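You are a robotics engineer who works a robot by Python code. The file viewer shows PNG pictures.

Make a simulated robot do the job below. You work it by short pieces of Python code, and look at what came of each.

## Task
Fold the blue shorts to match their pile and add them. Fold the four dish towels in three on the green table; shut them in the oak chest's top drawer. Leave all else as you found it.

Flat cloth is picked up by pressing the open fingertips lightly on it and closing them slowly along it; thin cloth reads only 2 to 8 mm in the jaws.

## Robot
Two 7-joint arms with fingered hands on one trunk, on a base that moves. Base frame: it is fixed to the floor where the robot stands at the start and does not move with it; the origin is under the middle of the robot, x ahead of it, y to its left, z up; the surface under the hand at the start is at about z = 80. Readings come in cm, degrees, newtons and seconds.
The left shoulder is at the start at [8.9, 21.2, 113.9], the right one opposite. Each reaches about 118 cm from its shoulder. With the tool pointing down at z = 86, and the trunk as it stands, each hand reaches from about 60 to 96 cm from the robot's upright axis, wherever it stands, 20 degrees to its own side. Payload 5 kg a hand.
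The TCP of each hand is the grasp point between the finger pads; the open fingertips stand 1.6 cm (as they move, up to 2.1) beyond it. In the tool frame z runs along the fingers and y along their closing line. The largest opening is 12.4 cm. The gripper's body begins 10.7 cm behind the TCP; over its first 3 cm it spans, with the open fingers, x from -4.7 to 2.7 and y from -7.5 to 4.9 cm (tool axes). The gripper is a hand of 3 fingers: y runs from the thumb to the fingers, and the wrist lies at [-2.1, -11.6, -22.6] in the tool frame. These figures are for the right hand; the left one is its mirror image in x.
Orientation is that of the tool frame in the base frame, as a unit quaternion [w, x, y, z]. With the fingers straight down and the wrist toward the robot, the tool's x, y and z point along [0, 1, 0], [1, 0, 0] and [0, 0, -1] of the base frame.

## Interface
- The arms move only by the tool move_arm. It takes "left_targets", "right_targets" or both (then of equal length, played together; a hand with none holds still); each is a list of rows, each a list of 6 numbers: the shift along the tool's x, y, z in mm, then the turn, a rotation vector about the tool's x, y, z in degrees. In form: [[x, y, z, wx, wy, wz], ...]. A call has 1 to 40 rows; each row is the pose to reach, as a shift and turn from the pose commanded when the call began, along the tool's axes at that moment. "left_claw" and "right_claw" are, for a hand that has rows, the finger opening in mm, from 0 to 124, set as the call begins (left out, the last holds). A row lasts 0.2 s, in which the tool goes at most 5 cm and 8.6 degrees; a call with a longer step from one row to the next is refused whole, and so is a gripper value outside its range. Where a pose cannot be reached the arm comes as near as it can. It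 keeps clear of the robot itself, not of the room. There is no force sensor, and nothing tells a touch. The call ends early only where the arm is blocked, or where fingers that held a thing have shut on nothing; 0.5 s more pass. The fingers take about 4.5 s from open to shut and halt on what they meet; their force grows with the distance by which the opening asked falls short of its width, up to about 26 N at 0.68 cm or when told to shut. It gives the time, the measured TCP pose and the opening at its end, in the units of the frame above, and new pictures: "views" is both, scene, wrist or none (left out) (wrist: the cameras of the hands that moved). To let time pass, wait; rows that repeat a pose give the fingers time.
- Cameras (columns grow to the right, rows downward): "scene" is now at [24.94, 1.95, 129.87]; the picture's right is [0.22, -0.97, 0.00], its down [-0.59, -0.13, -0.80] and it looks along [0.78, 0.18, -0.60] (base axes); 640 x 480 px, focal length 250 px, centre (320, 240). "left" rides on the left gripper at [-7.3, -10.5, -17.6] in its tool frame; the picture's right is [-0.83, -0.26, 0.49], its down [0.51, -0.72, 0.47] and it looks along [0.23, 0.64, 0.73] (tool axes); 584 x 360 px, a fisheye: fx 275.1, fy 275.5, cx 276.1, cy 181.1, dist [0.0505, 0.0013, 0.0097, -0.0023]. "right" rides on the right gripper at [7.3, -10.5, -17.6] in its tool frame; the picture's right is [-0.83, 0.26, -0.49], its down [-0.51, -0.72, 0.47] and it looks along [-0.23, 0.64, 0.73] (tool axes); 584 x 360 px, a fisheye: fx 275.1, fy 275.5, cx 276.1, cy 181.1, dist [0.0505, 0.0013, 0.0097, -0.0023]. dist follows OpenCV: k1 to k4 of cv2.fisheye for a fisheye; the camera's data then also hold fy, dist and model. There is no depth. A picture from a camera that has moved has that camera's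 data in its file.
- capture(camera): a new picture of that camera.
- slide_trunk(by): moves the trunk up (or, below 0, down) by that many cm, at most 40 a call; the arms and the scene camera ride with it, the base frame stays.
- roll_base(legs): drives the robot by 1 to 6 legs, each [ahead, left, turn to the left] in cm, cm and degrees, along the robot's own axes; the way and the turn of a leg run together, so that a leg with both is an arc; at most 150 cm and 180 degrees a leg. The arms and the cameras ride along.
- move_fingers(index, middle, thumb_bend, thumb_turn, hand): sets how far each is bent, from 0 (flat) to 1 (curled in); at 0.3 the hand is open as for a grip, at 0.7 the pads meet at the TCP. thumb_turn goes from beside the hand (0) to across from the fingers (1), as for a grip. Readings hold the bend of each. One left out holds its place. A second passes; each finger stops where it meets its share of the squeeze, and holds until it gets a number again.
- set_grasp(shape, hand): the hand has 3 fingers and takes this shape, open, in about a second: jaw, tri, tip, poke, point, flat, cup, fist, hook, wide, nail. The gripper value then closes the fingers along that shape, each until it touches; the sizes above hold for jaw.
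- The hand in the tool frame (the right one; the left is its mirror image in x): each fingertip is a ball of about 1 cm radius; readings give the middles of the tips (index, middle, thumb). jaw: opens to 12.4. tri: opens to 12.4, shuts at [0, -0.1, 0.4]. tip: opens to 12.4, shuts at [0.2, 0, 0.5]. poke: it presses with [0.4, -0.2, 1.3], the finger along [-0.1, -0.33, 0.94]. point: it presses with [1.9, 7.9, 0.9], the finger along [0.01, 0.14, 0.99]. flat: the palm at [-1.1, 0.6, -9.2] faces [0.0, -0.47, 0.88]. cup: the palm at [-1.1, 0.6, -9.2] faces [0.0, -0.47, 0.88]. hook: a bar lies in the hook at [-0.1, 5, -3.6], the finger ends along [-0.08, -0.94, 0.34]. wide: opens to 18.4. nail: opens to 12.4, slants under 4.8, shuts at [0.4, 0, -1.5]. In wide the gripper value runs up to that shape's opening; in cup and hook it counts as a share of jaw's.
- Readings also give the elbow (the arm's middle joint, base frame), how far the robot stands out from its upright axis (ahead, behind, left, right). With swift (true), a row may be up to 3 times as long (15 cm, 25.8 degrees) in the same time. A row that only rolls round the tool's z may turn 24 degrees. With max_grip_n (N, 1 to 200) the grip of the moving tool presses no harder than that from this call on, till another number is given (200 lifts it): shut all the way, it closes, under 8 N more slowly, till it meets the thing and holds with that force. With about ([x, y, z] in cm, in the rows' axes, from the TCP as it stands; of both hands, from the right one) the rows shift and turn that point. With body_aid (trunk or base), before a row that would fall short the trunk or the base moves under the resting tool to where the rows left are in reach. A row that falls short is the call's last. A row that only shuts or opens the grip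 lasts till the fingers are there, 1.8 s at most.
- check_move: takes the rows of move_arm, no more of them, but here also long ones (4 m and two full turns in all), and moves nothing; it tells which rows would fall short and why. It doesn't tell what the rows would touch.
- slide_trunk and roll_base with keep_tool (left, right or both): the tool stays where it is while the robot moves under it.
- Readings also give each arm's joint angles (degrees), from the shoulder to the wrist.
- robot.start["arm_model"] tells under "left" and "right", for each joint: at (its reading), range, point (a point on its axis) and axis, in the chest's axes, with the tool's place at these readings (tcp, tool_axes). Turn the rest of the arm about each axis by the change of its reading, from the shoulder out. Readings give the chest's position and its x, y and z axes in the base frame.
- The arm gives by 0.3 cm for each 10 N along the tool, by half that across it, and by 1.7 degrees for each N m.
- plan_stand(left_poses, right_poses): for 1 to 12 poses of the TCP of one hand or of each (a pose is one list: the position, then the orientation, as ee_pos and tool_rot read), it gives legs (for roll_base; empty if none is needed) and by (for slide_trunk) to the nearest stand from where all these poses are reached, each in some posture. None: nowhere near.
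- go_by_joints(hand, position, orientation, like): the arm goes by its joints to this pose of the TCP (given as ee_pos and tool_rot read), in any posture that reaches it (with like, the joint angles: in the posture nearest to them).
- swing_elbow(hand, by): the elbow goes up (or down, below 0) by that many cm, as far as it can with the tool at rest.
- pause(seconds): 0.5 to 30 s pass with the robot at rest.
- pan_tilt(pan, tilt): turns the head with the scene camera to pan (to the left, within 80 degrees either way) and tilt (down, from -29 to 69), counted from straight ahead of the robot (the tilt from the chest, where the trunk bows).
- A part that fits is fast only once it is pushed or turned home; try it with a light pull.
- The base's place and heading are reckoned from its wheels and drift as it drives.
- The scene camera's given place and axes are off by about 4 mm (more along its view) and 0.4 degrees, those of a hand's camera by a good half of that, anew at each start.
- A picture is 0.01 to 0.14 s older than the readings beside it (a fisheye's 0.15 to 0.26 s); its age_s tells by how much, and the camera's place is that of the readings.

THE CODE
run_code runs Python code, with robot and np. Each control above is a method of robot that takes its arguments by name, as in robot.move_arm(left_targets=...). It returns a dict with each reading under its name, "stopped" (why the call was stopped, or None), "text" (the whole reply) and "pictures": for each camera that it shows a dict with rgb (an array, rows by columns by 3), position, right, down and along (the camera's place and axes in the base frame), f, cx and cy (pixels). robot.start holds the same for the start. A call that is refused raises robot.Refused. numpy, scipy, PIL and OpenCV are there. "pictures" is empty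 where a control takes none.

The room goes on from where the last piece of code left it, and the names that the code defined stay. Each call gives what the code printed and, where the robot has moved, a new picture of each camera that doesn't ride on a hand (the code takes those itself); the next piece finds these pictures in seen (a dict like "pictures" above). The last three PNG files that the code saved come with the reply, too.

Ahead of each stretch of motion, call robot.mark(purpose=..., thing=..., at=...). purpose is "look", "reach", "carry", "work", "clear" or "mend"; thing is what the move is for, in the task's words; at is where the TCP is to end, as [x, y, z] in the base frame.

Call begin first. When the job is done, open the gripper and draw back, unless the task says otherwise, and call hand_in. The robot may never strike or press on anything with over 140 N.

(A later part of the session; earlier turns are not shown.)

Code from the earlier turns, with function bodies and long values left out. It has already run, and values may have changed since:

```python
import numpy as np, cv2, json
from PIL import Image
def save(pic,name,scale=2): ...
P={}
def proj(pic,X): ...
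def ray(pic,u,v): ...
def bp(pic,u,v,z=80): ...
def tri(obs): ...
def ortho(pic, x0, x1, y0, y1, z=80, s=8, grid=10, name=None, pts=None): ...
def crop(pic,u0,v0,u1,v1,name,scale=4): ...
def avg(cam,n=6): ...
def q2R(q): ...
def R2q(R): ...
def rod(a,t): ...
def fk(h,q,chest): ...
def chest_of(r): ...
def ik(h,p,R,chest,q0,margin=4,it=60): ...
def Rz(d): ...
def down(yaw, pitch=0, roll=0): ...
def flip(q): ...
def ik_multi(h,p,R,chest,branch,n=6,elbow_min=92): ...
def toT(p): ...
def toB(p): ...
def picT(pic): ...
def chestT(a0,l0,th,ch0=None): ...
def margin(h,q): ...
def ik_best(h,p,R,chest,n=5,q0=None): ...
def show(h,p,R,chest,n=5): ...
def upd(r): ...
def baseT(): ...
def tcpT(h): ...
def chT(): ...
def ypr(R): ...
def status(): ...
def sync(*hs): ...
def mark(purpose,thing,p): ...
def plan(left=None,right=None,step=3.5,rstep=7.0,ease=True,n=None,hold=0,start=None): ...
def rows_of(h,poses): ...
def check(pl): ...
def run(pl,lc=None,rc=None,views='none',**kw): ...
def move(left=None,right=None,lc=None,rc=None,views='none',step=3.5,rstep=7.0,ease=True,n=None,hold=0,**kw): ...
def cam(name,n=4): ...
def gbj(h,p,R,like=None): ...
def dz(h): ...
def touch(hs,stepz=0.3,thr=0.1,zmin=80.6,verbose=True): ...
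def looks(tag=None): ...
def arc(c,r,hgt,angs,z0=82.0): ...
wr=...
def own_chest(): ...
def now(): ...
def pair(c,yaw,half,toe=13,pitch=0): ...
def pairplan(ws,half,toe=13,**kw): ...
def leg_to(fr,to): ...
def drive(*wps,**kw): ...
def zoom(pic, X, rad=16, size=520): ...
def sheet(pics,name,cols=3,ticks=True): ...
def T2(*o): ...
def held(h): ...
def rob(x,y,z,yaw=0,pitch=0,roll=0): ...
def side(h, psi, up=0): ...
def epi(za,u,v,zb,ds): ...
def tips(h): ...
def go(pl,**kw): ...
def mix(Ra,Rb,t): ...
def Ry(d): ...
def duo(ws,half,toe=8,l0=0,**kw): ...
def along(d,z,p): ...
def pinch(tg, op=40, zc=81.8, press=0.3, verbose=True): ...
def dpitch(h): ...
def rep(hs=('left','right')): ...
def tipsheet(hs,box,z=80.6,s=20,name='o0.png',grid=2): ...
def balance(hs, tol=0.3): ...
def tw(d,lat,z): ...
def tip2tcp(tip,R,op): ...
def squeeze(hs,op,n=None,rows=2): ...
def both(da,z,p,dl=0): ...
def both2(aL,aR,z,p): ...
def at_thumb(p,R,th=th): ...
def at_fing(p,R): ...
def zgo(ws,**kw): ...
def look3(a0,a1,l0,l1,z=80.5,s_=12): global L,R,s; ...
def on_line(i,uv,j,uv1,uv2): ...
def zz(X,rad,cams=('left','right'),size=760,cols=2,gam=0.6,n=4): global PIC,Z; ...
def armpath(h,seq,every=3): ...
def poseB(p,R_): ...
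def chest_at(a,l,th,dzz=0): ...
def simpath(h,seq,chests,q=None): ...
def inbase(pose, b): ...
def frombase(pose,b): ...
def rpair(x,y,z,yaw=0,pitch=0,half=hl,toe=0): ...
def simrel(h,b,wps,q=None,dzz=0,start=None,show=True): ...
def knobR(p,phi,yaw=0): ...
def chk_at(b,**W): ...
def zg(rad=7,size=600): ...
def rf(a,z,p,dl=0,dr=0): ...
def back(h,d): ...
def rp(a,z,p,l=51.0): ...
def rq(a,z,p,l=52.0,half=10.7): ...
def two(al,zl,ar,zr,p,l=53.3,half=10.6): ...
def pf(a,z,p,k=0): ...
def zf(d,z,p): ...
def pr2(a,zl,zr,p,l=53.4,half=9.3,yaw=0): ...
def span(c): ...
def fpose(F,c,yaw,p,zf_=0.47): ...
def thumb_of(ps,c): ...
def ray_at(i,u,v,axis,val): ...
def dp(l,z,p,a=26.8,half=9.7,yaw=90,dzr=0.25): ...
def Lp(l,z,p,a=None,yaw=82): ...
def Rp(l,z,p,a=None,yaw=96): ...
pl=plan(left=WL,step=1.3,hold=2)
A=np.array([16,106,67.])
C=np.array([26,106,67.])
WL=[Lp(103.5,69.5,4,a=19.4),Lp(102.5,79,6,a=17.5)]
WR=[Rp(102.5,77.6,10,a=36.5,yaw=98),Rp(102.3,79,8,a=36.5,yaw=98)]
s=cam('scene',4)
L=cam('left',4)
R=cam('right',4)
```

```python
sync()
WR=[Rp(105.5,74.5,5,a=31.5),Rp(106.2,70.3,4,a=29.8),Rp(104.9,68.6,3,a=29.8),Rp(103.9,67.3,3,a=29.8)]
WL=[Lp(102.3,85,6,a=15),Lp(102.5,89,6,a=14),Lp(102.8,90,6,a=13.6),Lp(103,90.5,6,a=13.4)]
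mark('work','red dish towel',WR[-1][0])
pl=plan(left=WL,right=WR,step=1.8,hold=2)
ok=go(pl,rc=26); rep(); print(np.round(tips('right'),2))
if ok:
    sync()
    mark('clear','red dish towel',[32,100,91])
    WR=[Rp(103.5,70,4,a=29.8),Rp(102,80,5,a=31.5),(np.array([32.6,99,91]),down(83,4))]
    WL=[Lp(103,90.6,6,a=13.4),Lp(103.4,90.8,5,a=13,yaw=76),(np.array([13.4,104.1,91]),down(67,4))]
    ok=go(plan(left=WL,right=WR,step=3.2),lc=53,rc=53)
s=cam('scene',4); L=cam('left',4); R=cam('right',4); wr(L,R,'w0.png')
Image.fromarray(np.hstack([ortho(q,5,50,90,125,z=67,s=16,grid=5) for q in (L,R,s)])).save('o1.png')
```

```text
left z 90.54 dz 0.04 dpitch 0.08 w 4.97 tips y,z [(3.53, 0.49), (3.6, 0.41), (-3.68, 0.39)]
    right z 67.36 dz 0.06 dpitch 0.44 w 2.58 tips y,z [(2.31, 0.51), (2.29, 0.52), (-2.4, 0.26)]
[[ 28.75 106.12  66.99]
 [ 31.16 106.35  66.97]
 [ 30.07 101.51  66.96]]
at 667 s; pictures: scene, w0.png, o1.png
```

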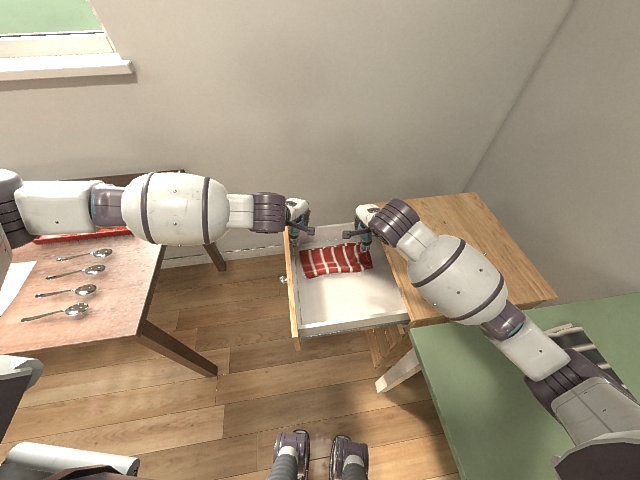

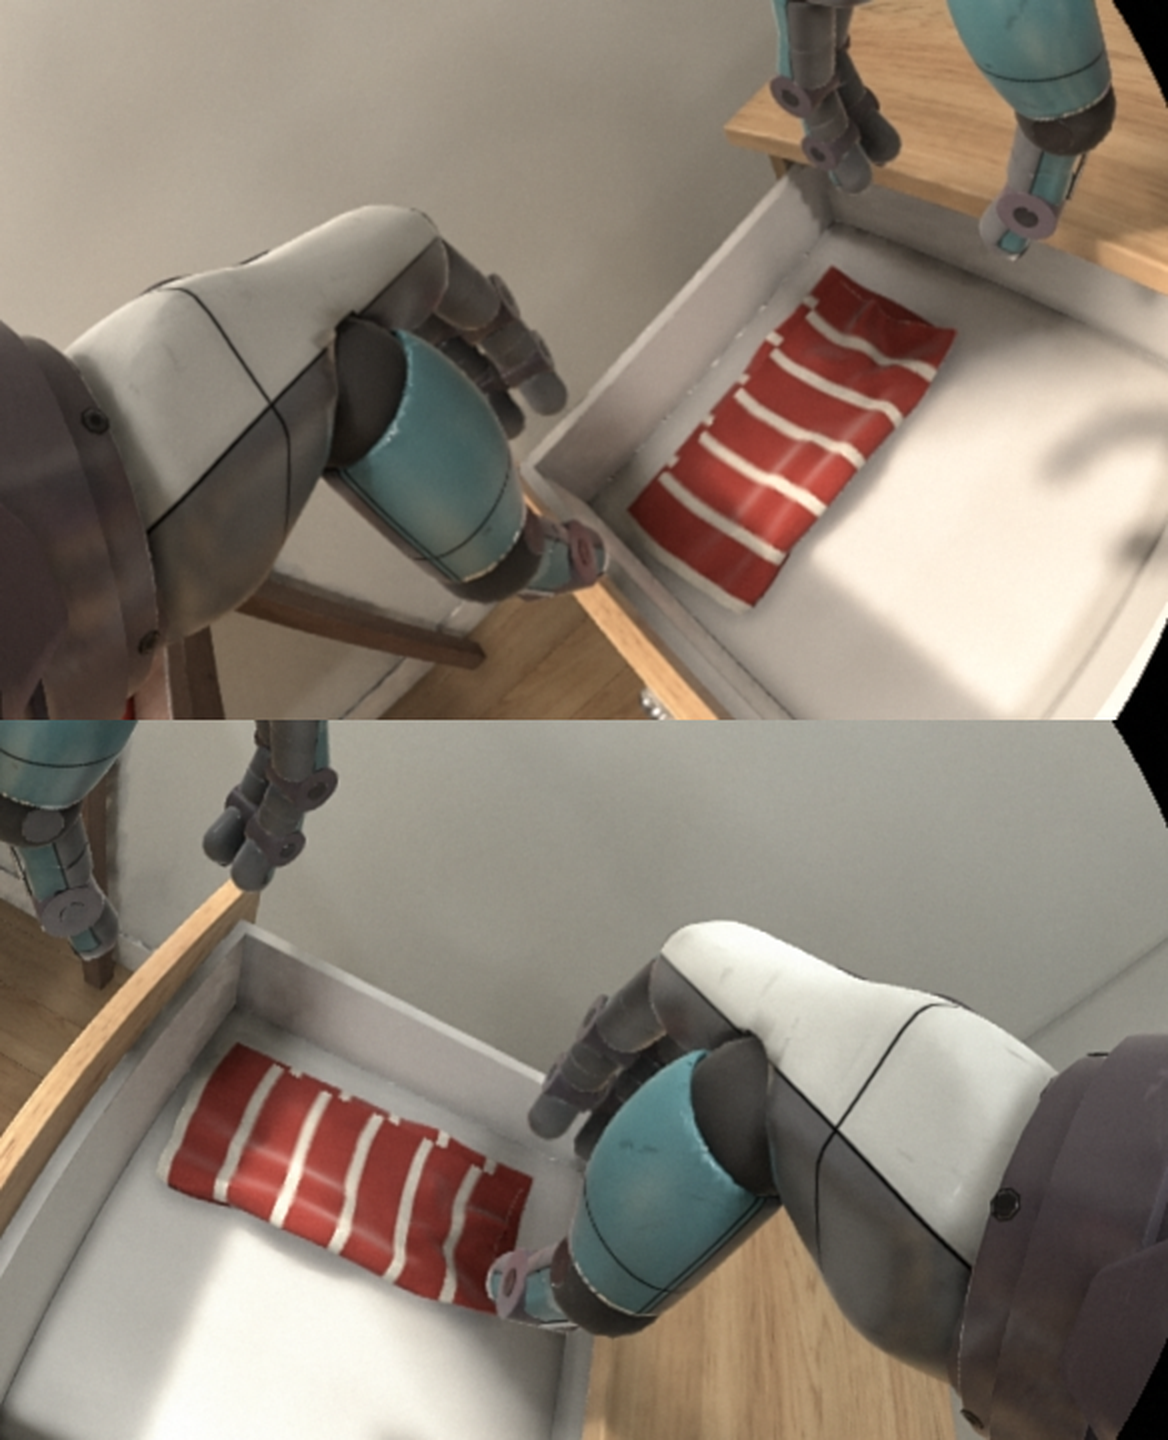

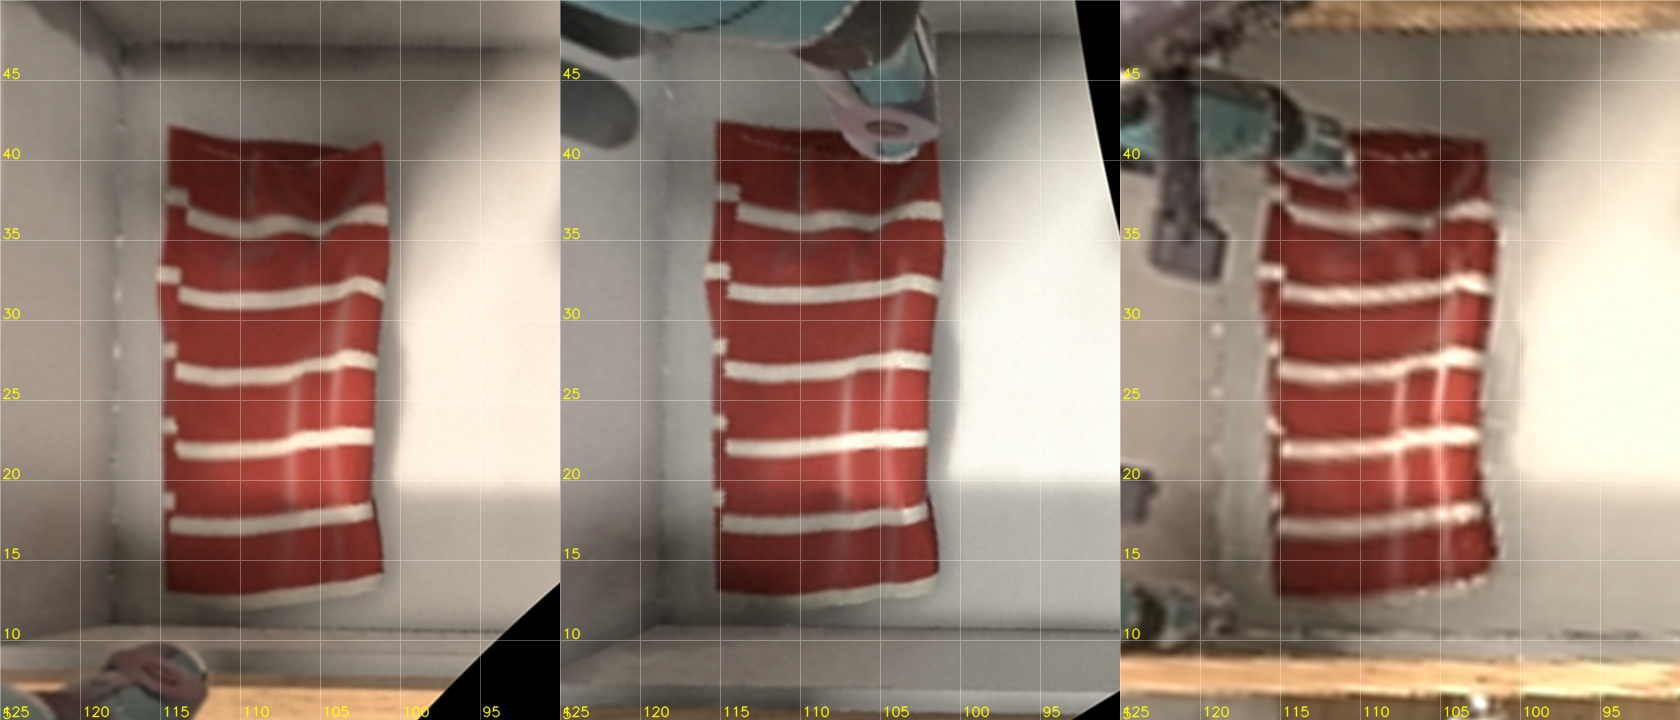

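```python
P['drRed']=(s,L,R)
mark('reach','purple dish towel',[45,18.2,82])
r=drive((-18.5,13,0)); status()
look3(35,70,-5,42,80.6,13)
```

```text
t 670.8 base [-17.8, 13.3, 1.3] chest [-18.7, 13.4, 137.5] bow 8.9 travel [-55.5, 0.8] stopped None
   left [42.67, 27.25, 90.92] [-6.6, 3.9, 0.2] w 4.98 q [80, 50, -100, 119, 24, -62, 81] elbow [13, 70, 126]
  right [43.37, 7.47, 90.97] [9.8, 3.9, -0.2] w 5.1 q [35, 32, -45, 117, 15, -80, 44] elbow [5, -31, 101]
at 671 s; pictures: scene, o1.png, w0.png
```

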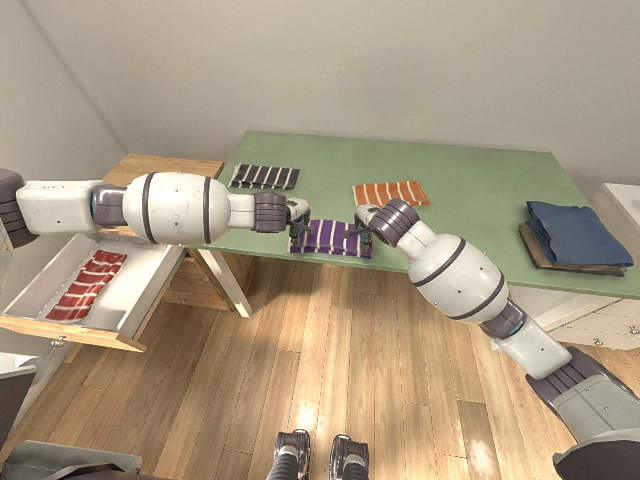

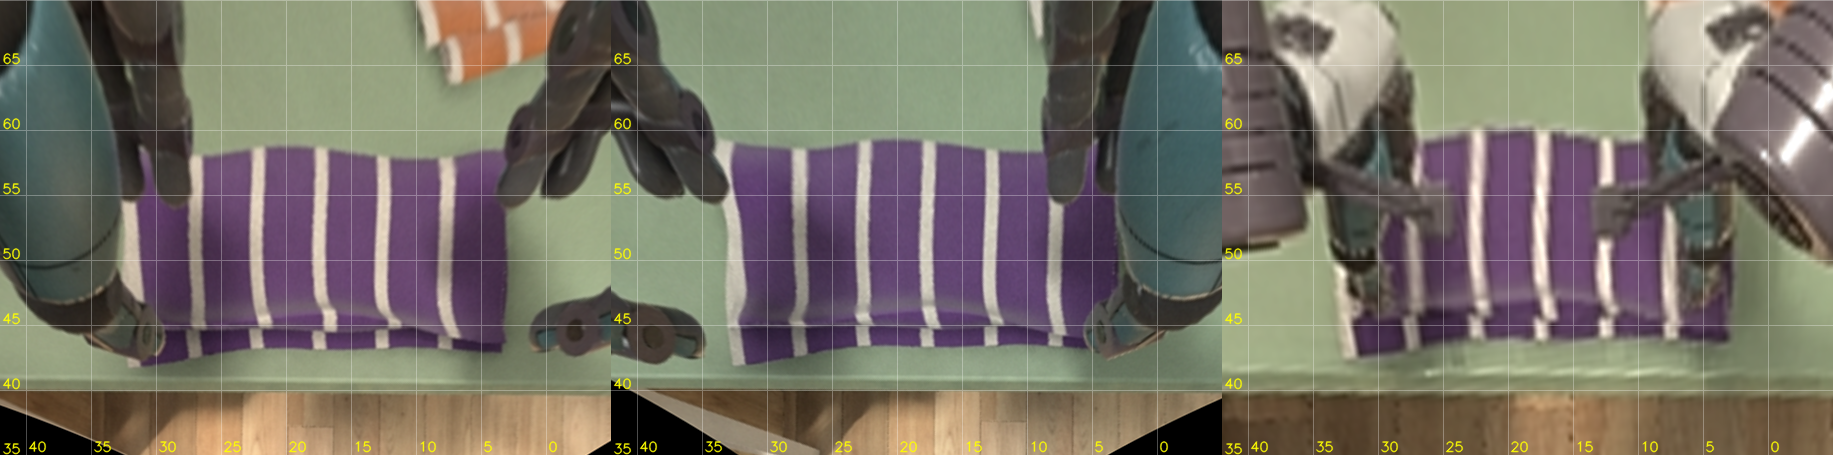

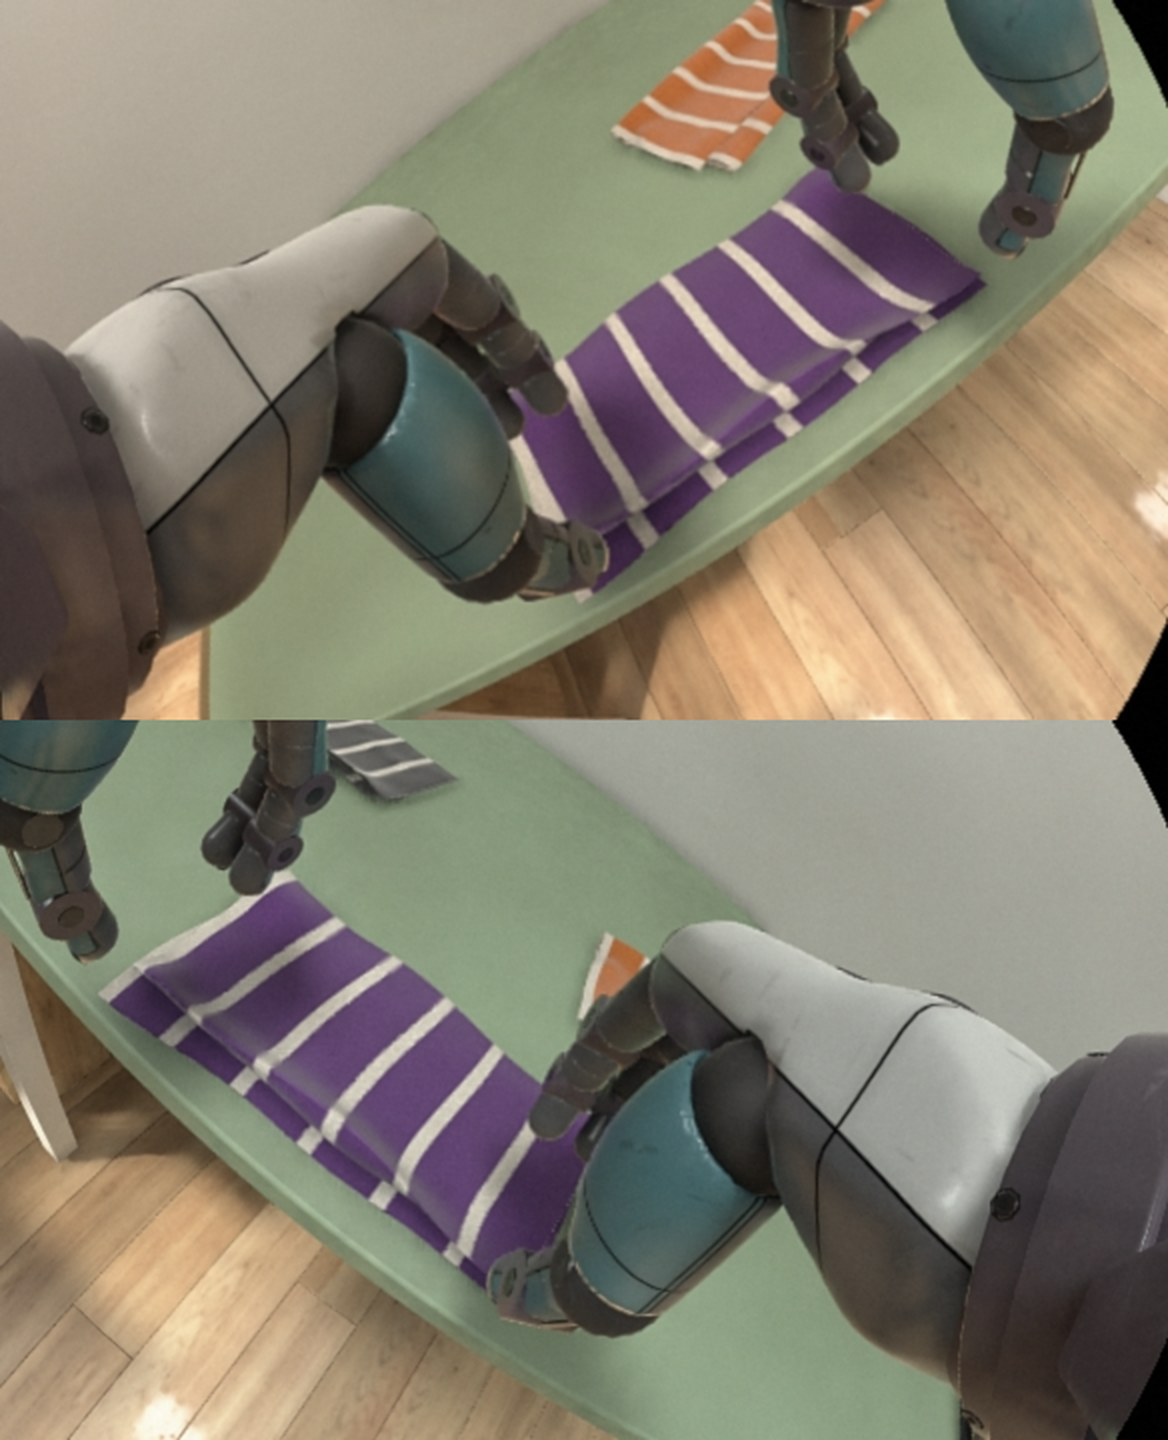

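```python
Image.fromarray(np.vstack([ortho(q,36,52,-2,38,z=80.2,s=30,grid=2) for q in (L,R)])).save('o2.png')
A=np.array([44,27.2,80.8]);B=np.array([44,7.8,80.8])
zz([A,A,B,B],4.5,cams=('left','right')*2,size=500,cols=2)
```

```text
at 671 s; pictures: o2.png, z.png
```

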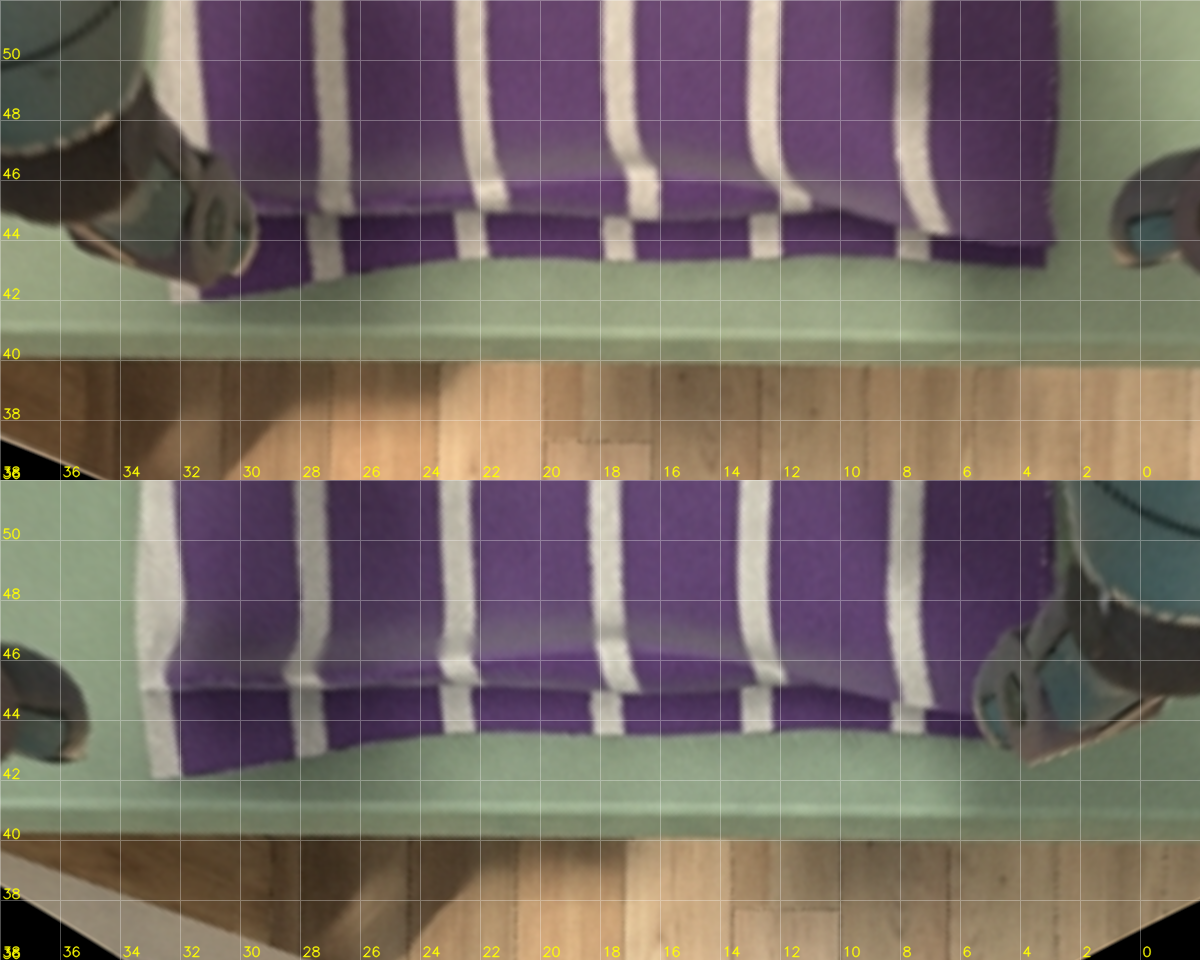

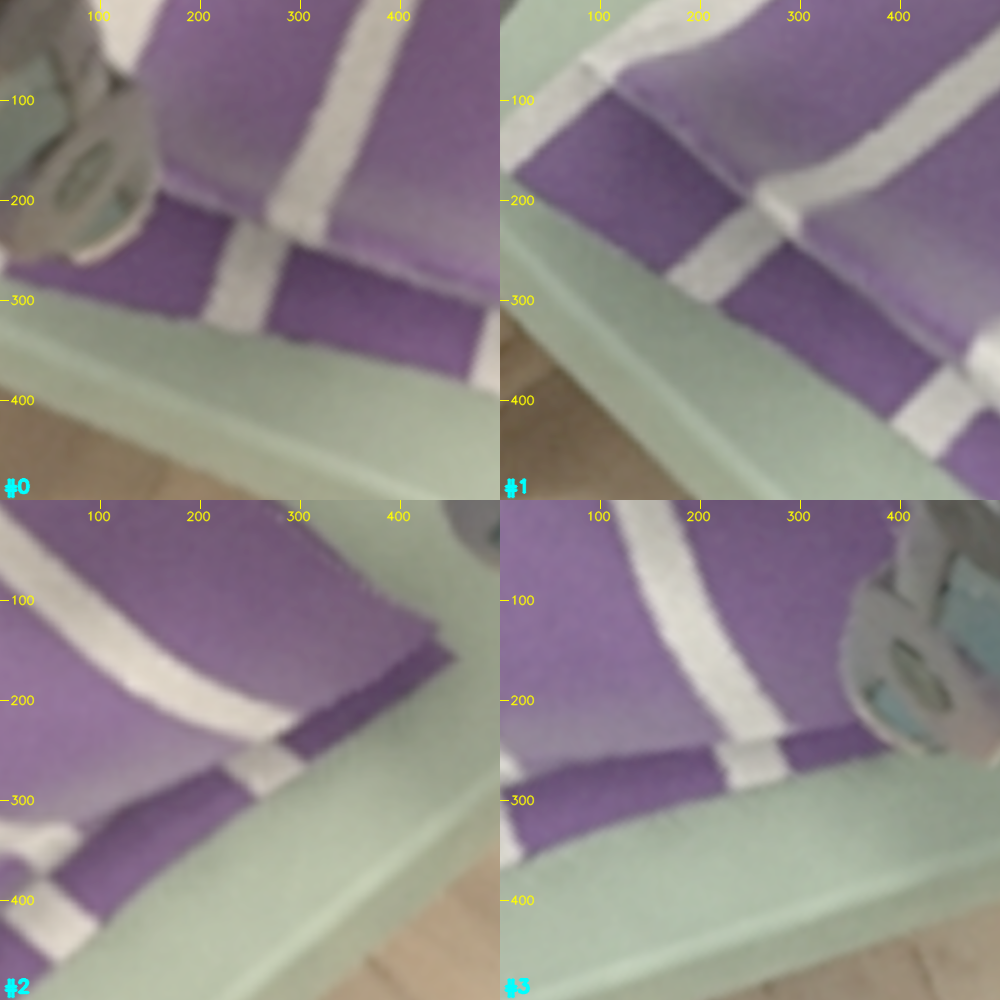

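```python
T2((0,232,328),(1,192,293)); T2((0,296,235),(1,278,205)); T2((2,282,280),(3,260,283)); T2((2,275,232),(3,262,236))
```

```text
[42.1 26.7 81.7] [[1.6, -4.6], [-3.1, 3.7]]
[43.4 26.  83.5] [[4.3, -11.5], [-7.9, 9.3]]
[43.2  7.9 80.9] [[-3.1, -3.5], [1.6, 4.4]]
[43.6  7.7 81.8] [[-3.8, -4.5], [2.0, 5.6]]
at 671 s; pictures: none, as the robot has not moved
```

```python
def Fp(h,a,l,z,c,p,yaw=0): return fpose([a,l,z],c,yaw+(-8 if h=='left' else 8),p)
lL,lR=26.75,8.3     # finger line; the TCPs lie a little outside
zL,zR=81.2,81.6
sync()
WL=[Fp('left',48.7,lL,84.5,55,-1),Fp('left',48.7,lL,zL,55,-2)]; WR=[Fp('right',49.0,lR,84.8,55,-1),Fp('right',49.0,lR,zR,55,-2)]
mark('reach','purple dish towel',(WL[-1][0]+WR[-1][0])/2)
ok=go(plan(left=WL,right=WR,step=2.4),lc=55,rc=55); rep(); print(np.round(tips('left'),2)); print(np.round(tips('right'),2))
u=[0.06,0.18,0.33,0.48,0.63,0.78,0.91,1.0]; ps=[-1.5,2,8,15,21,26,30,32]
rowsL=[Fp('left',48.7-5.1*t,lL,zL,55,p) for t,p in zip(u,ps)]; rowsR=[Fp('right',49.0-5.4*t,lR,zR,55,p) for t,p in zip(u,ps)]
print([np.round(thumb_of(r_,55)[[0,2]],1) for r_ in rowsL])
mark('work','purple dish towel',(rowsL[-1][0]+rowsR[-1][0])/2)
ok=ok and go({'left':rowsL,'right':rowsR}); rep(); print(np.round(tips('left'),2)); print(np.round(tips('right'),2))
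A=np.array([40.5,27.2,80.3]);B=np.array([40.5,7.8,80.3])
zz([A,B,A,B],8,cams=('left','right','right','left'),size=600,cols=2)
L=PIC['left'];R=PIC['right']
Image.fromarray(np.hstack([ortho(q,32,62,-4,40,z=80.5,s=16,grid=5) for q in (L,R)])).save('o2.png')
```

```text
left z 81.87 dz 0.07 dpitch 0.30 w 5.38 tips y,z [(3.67, 0.52), (3.77, 0.44), (-3.83, 0.42)]
    right z 82.27 dz 0.07 dpitch 0.09 w 5.36 tips y,z [(3.62, 0.54), (3.68, 0.45), (-3.77, 0.26)]
[[48.38 25.88 81.24]
 [48.82 28.33 81.32]
 [41.09 27.88 81.56]]
[[48.63  8.97 81.61]
 [49.03  6.58 81.7 ]
 [41.43  7.18 82.14]]
[array([40.9, 81.5]), array([40.3, 81. ]), array([39.6, 80.2]), array([39. , 79.3]), array([38.5, 78.6]), array([38., 78.]), array([37.6, 77.5]), array([37.2, 77.3])]
    left z 79.68 dz 0.08 dpitch -0.01 w 5.41 tips y,z [(3.67, 0.52), (3.77, 0.44), (-3.93, 0.42)]
    right z 80.07 dz 0.07 dpitch 0.00 w 5.45 tips y,z [(3.7, 0.47), (3.68, 0.45), (-3.77, 0.26)]
[[43.32 25.8  81.18]
 [43.71 28.26 81.3 ]
 [37.02 27.65 77.24]]
[[43.24  8.99 81.63]
 [43.57  6.54 81.64]
 [36.98  7.26 77.85]]
at 675 s; pictures: scene, z.png, o2.png
```

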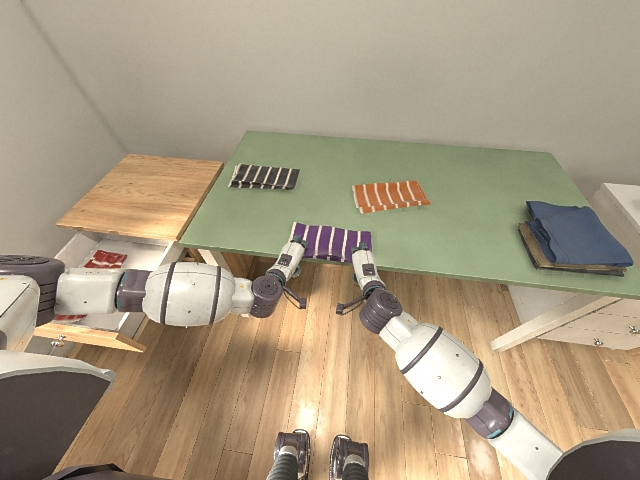

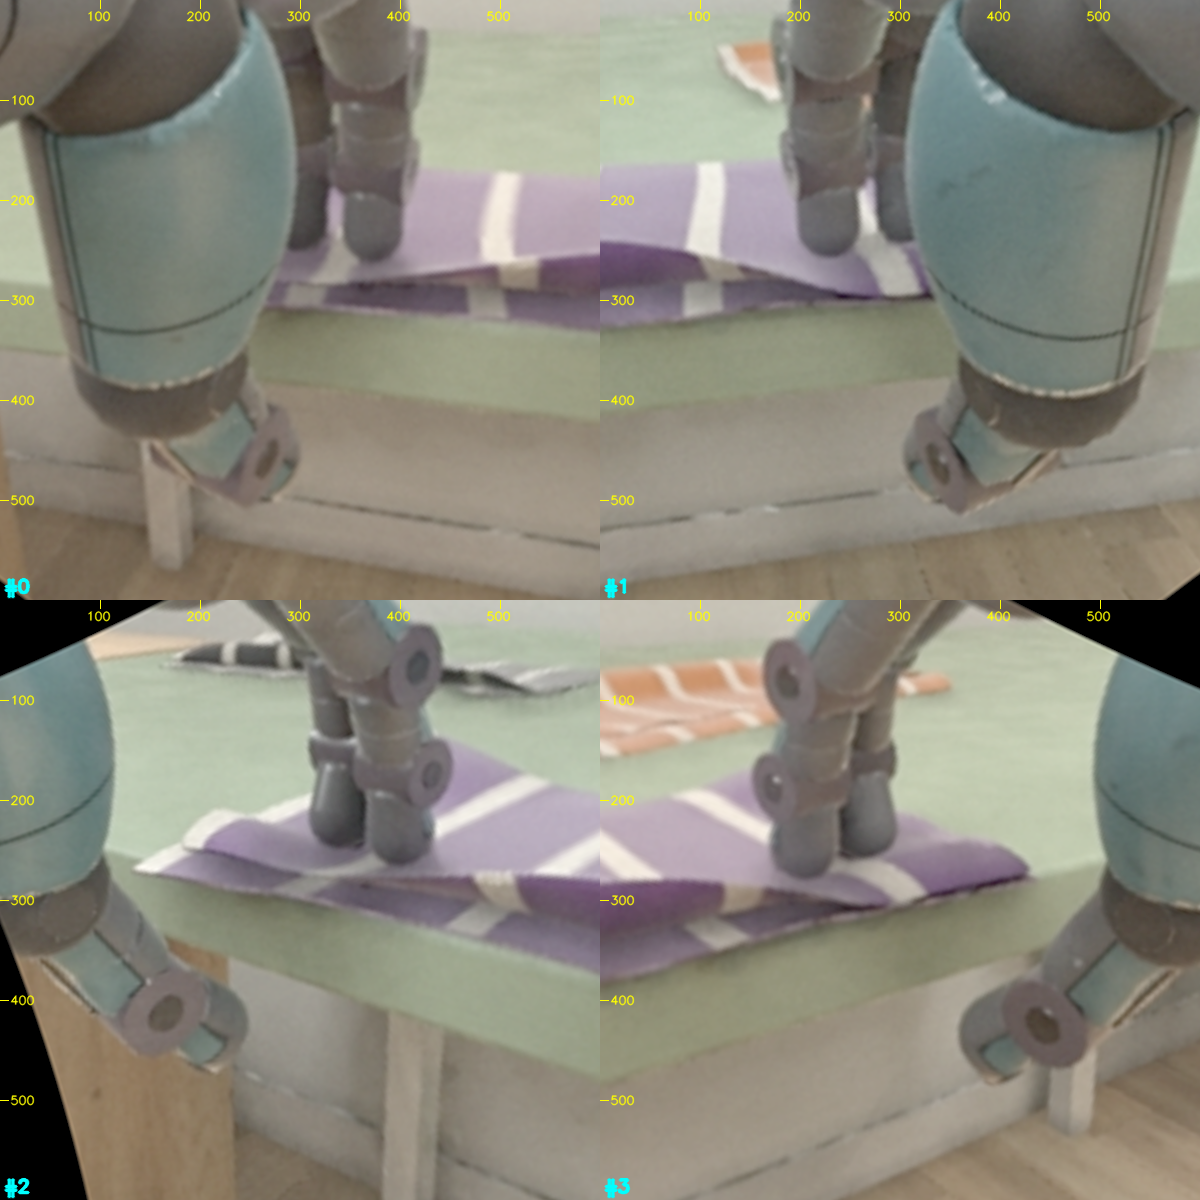

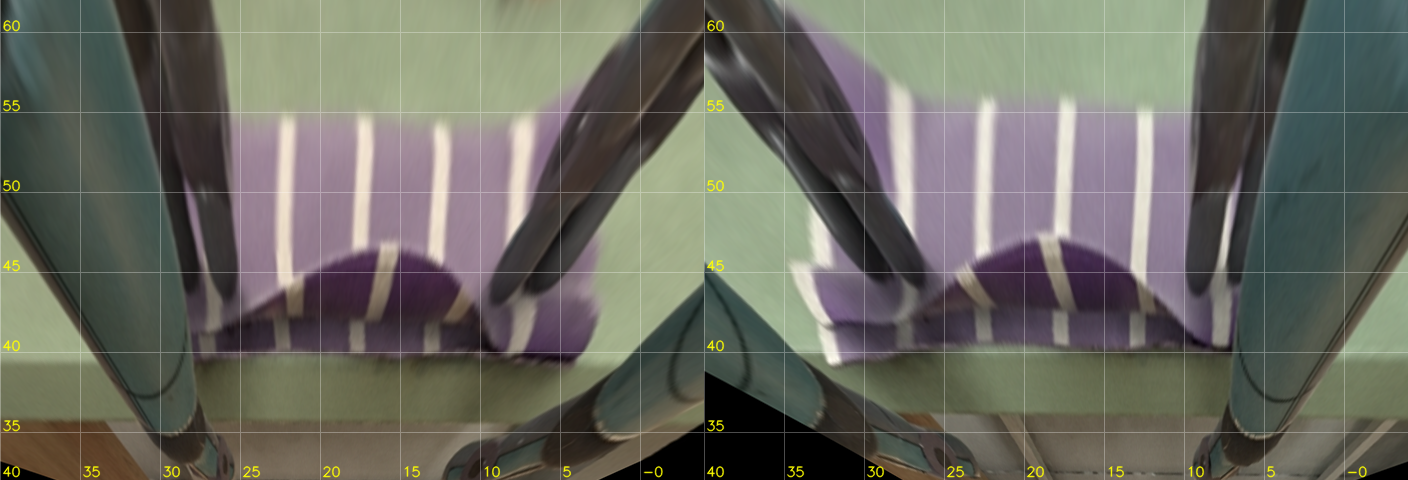

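```python
T2((0,303,305),(2,290,296)); T2((0,332,282),(2,345,274)); T2((0,488,317),(2,470,331)); T2((1,300,294),(3,305,302)); T2((1,102,316),(3,128,347))
for i,u_1,v_1 in [(0,303,305),(2,290,296),(1,300,294),(3,305,302)]:
    print([ray_at(i,u_1,v_1,2,z) for z in (80.2,80.5,80.8)])
```

```text
[39.7 26.9 80.6] [[0.3, -3.3], [-0.8, 3.2]]
[41.5 26.5 80.7] [[0.7, -7.2], [-1.8, 7.2]]
[40.7 22.3 80.4] [[0.5, -5.6], [-1.5, 5.8]]
[40.3  7.8 80.4] [[0.5, 4.6], [-1.2, -4.5]]
[40.4 12.9 80.3] [[0.4, 3.1], [-0.9, -3.2]]
[array([40.4, 27.1, 80.2]), array([39.8, 26.9, 80.5]), array([39.1, 26.8, 80.8])]
[array([40.8, 27.8, 80.2]), array([40.2, 27.3, 80.5]), array([39.5, 26.8, 80.8])]
[array([41.1,  7.7, 80.2]), array([40.4,  7.8, 80.5]), array([39.8,  8. , 80.8])]
[array([40.5,  7.6, 80.2]), array([39.9,  8.1, 80.5]), array([39.2,  8.6, 80.8])]
at 675 s; pictures: none, as the robot has not moved
```

```python
zL,zR=81.0,81.4
u=[0.05,0.3,0.65,0.92,1.0]
rowsL=[Fp('left',43.6-1.8*t,lL,zL,55,32) for t in u]; rowsR=[Fp('right',43.6-1.95*t,lR,zR,55,32) for t in u]
mark('work','purple dish towel',(rowsL[-1][0]+rowsR[-1][0])/2)
ok=go({'left':rowsL,'right':rowsR}); rep(); print(np.round(tips('left'),2)); print(np.round(tips('right'),2))
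A=np.array([39.8,27.2,80.3]);B=np.array([39.8,7.8,80.3])
zz([A,B,A,B],8,cams=('left','right','right','left'),size=600,cols=2)
```

```text
left z 79.55 dz 0.15 dpitch 0.17 w 5.50 tips y,z [(3.75, 0.47), (3.78, 0.56), (-3.93, 0.42)]
    right z 79.94 dz 0.14 dpitch 0.18 w 5.55 tips y,z [(3.92, 0.49), (3.91, 0.54), (-3.77, 0.26)]
[[41.53 25.83 81.15]
 [41.96 28.38 81.09]
 [35.2  27.71 77.1 ]]
[[41.56  9.14 81.61]
 [41.91  6.77 81.57]
 [35.12  7.29 77.71]]
at 676 s; pictures: scene, z.png
```

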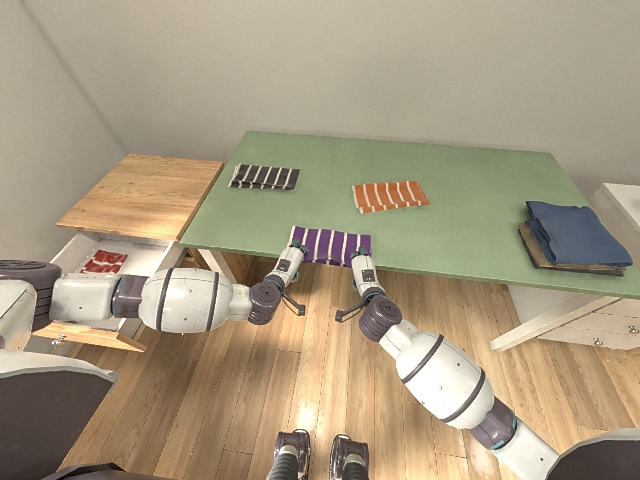

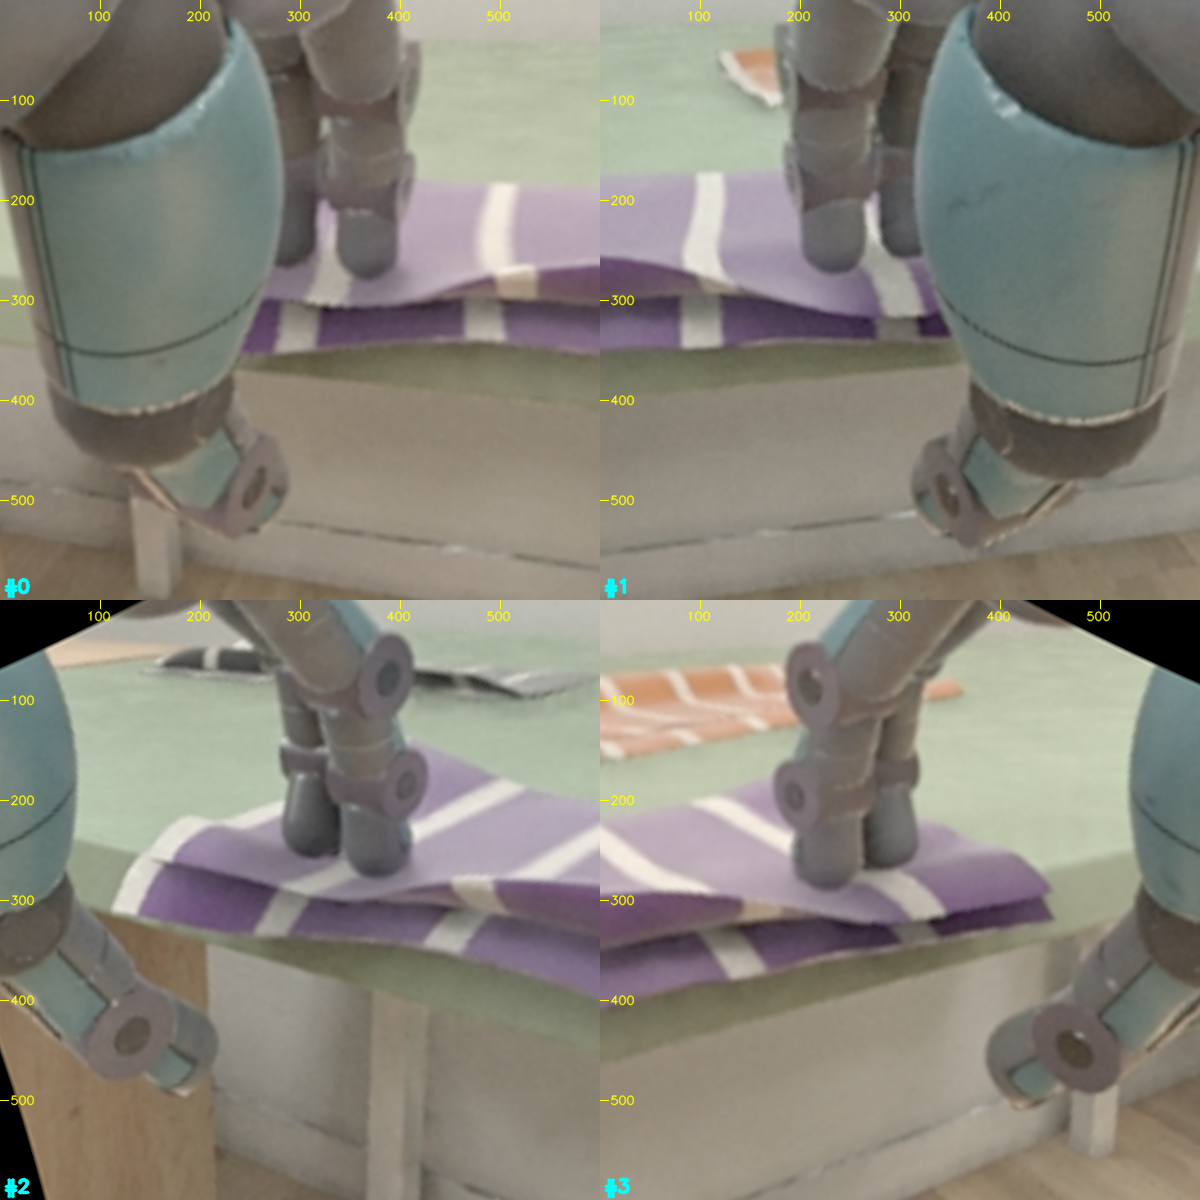

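```python
T2((0,295,350),(2,276,334)); T2((0,325,304),(2,302,296)); T2((0,485,342),(2,445,349)); T2((1,297,340),(3,312,341)); T2((1,300,316),(3,322,320)); T2((1,102,348),(3,145,375))
for i,u_1,v_1 in [(0,295,350),(2,276,334),(1,297,340),(3,312,341)]:
    print([ray_at(i,u_1,v_1,2,z) for z in (79.2,79.5,79.8)])
```

```text
[38.4 27.  79.7] [[0.6, -5.9], [-1.5, 5.7]]
[38.5 26.3 80.9] [[0.2, -3.5], [-0.7, 3.4]]
[38.7 22.3 80.3] [[0.5, -6.4], [-1.6, 6.6]]
[38.9  8.1 79.5] [[0.2, 1.7], [-0.5, -1.7]]
[38.5  8.1 80.3] [[0.5, 4.7], [-1.2, -4.5]]
[38.7 13.  79.9] [[0.3, 3.1], [-0.9, -3.2]]
[array([39. , 27.2, 79.2]), array([38.4, 27. , 79.5]), array([37.8, 26.9, 79.8])]
[array([39.7, 27.9, 79.2]), array([39.1, 27.5, 79.5]), array([38.5, 27. , 79.8])]
[array([39.7,  7.9, 79.2]), array([39. ,  8. , 79.5]), array([38.4,  8.2, 79.8])]
[array([39.5,  7.6, 79.2]), array([38.8,  8.1, 79.5]), array([38.2,  8.6, 79.8])]
at 676 s; pictures: none, as the robot has not moved
```

```python
sch=[(41.9,0.6,49.5,34),(42.5,0.85,44,37),(43.1,0.65,38.5,38),(43.45,0.25,36,37),(43.5,0.0,36,36)]
rowsL=[Fp('left',a,lL,81.05+dz,c,p) for a,dz,c,p in sch]; rowsR=[Fp('right',a,lR,81.45+dz,c,p) for a,dz,c,p in sch]
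print([np.round(thumb_of(r_,q[2])[[0,2]],1) for r_,q in zip(rowsL,sch)])
mark('reach','purple dish towel',(rowsL[-1][0]+rowsR[-1][0])/2)
ok=go({'left':rowsL,'right':rowsR},lc=36,rc=36); rep(); print(np.round(tips('left'),2)); print(np.round(tips('right'),2))
A=np.array([40.3,27.2,80.3]);B=np.array([40.3,7.8,80.3])
zz([A,B,A,B],6,cams=('left','right','right','left'),size=600,cols=2)
```

```text
[array([36.2, 77.9]), array([37.6, 78.3]), array([38.8, 78.4]), array([39.4, 78.3]), array([39.4, 78.1])]
    left z 80.01 dz 0.07 dpitch 0.08 w 3.41 tips y,z [(2.65, 0.53), (2.63, 0.5), (-2.94, 0.37)]
    right z 80.44 dz 0.10 dpitch 0.15 w 3.60 tips y,z [(2.75, 0.55), (2.92, 0.49), (-2.84, 0.42)]
[[43.46 25.83 81.14]
 [43.75 28.22 81.16]
 [39.   27.3  77.98]]
[[43.52  9.08 81.62]
 [43.94  6.85 81.76]
 [39.09  7.66 78.43]]
at 678 s; pictures: scene, z.png
```

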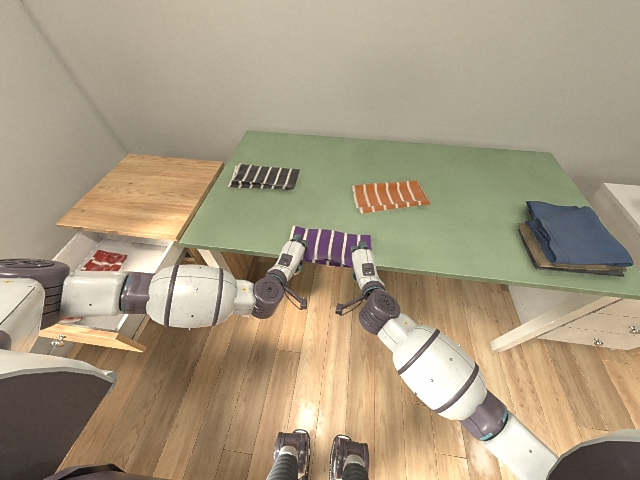

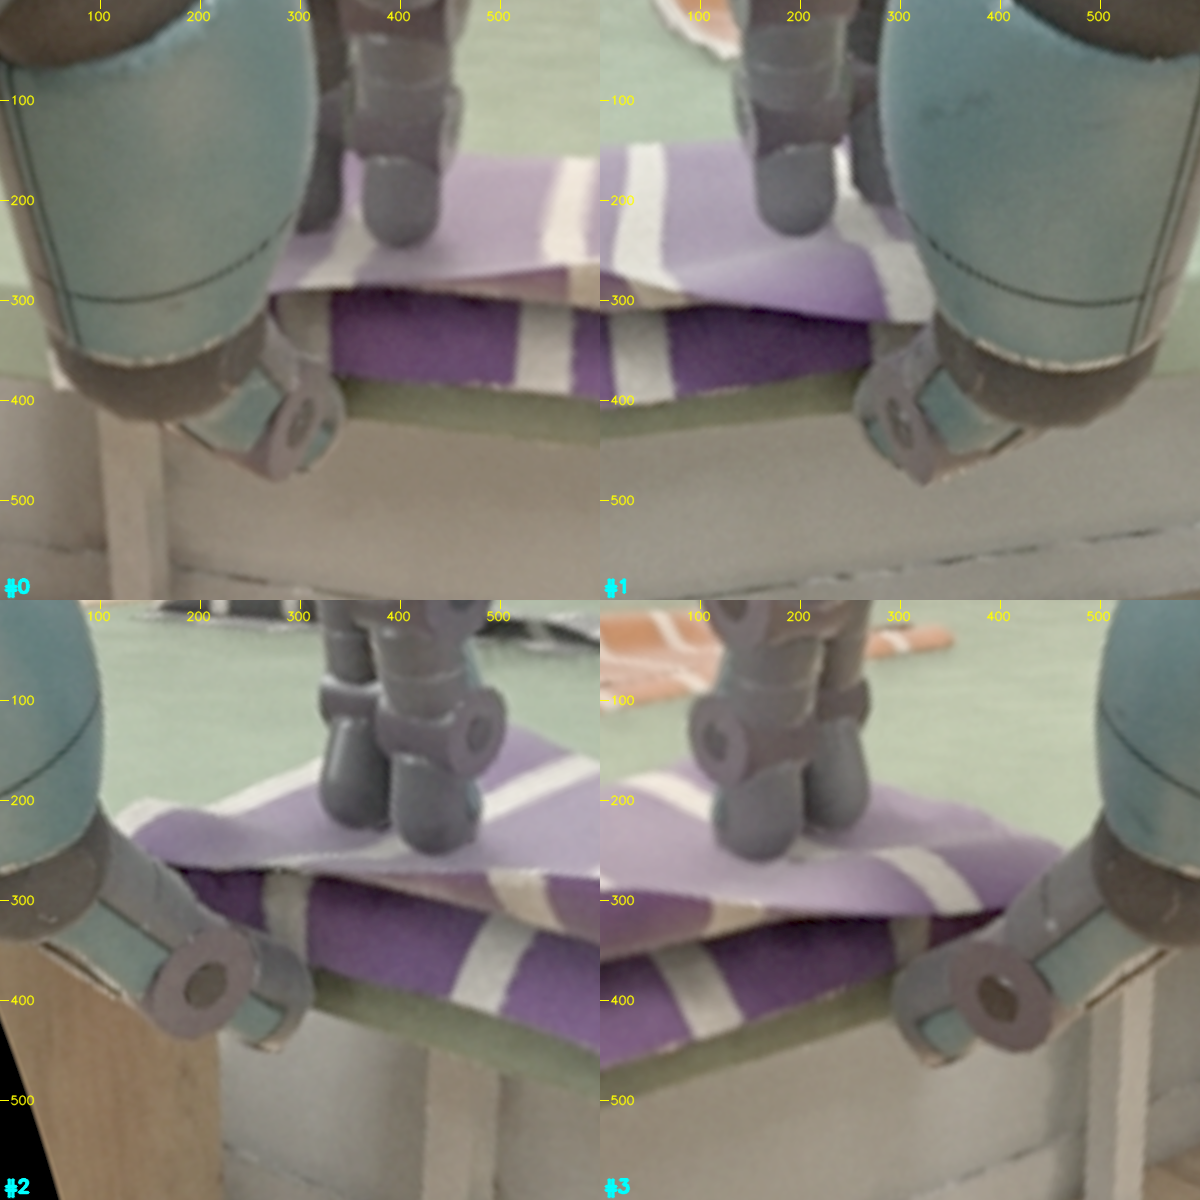

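```python
T2((0,542,392),(2,475,408)); T2((1,48,401),(3,118,428)); T2((0,322,290),(2,330,272)); T2((1,310,322),(3,360,312))
for i,u_1,v_1 in [(0,350,378),(2,320,378),(1,255,373),(3,295,381)]:
    print([ray_at(i,u_1,v_1,0,z) for z in (39.0,39.4,39.8)])
A=np.array([39.5,26.8,79]);B=np.array([39.5,8.2,79])
zz([A,B,A,B],3,cams=('left','right','right','left'),size=600,cols=2,n=8)
```

```text
[38.9 22.3 79.6] [[0.4, -5.3], [-1.4, 5.4]]
[38.8 12.8 79.4] [[0.1, 1.0], [-0.3, -1.1]]
[40.7 26.8 80.6] [[1.1, -10.9], [-2.6, 10.8]]
[38.   8.2 80.8] [[0.4, 2.9], [-0.8, -2.8]]
[array([39. , 25.9, 79.3]), array([39.4, 26. , 79.1]), array([39.8, 26. , 78.9])]
[array([39. , 25.7, 79.4]), array([39.4, 26. , 79.2]), array([39.8, 26.3, 79. ])]
[array([39. ,  9. , 79.5]), array([39.4,  8.9, 79.2]), array([39.8,  8.8, 79. ])]
[array([39. ,  8.9, 79.2]), array([39.4,  8.6, 79. ]), array([39.8,  8.3, 78.8])]
at 678 s; pictures: z.png
```

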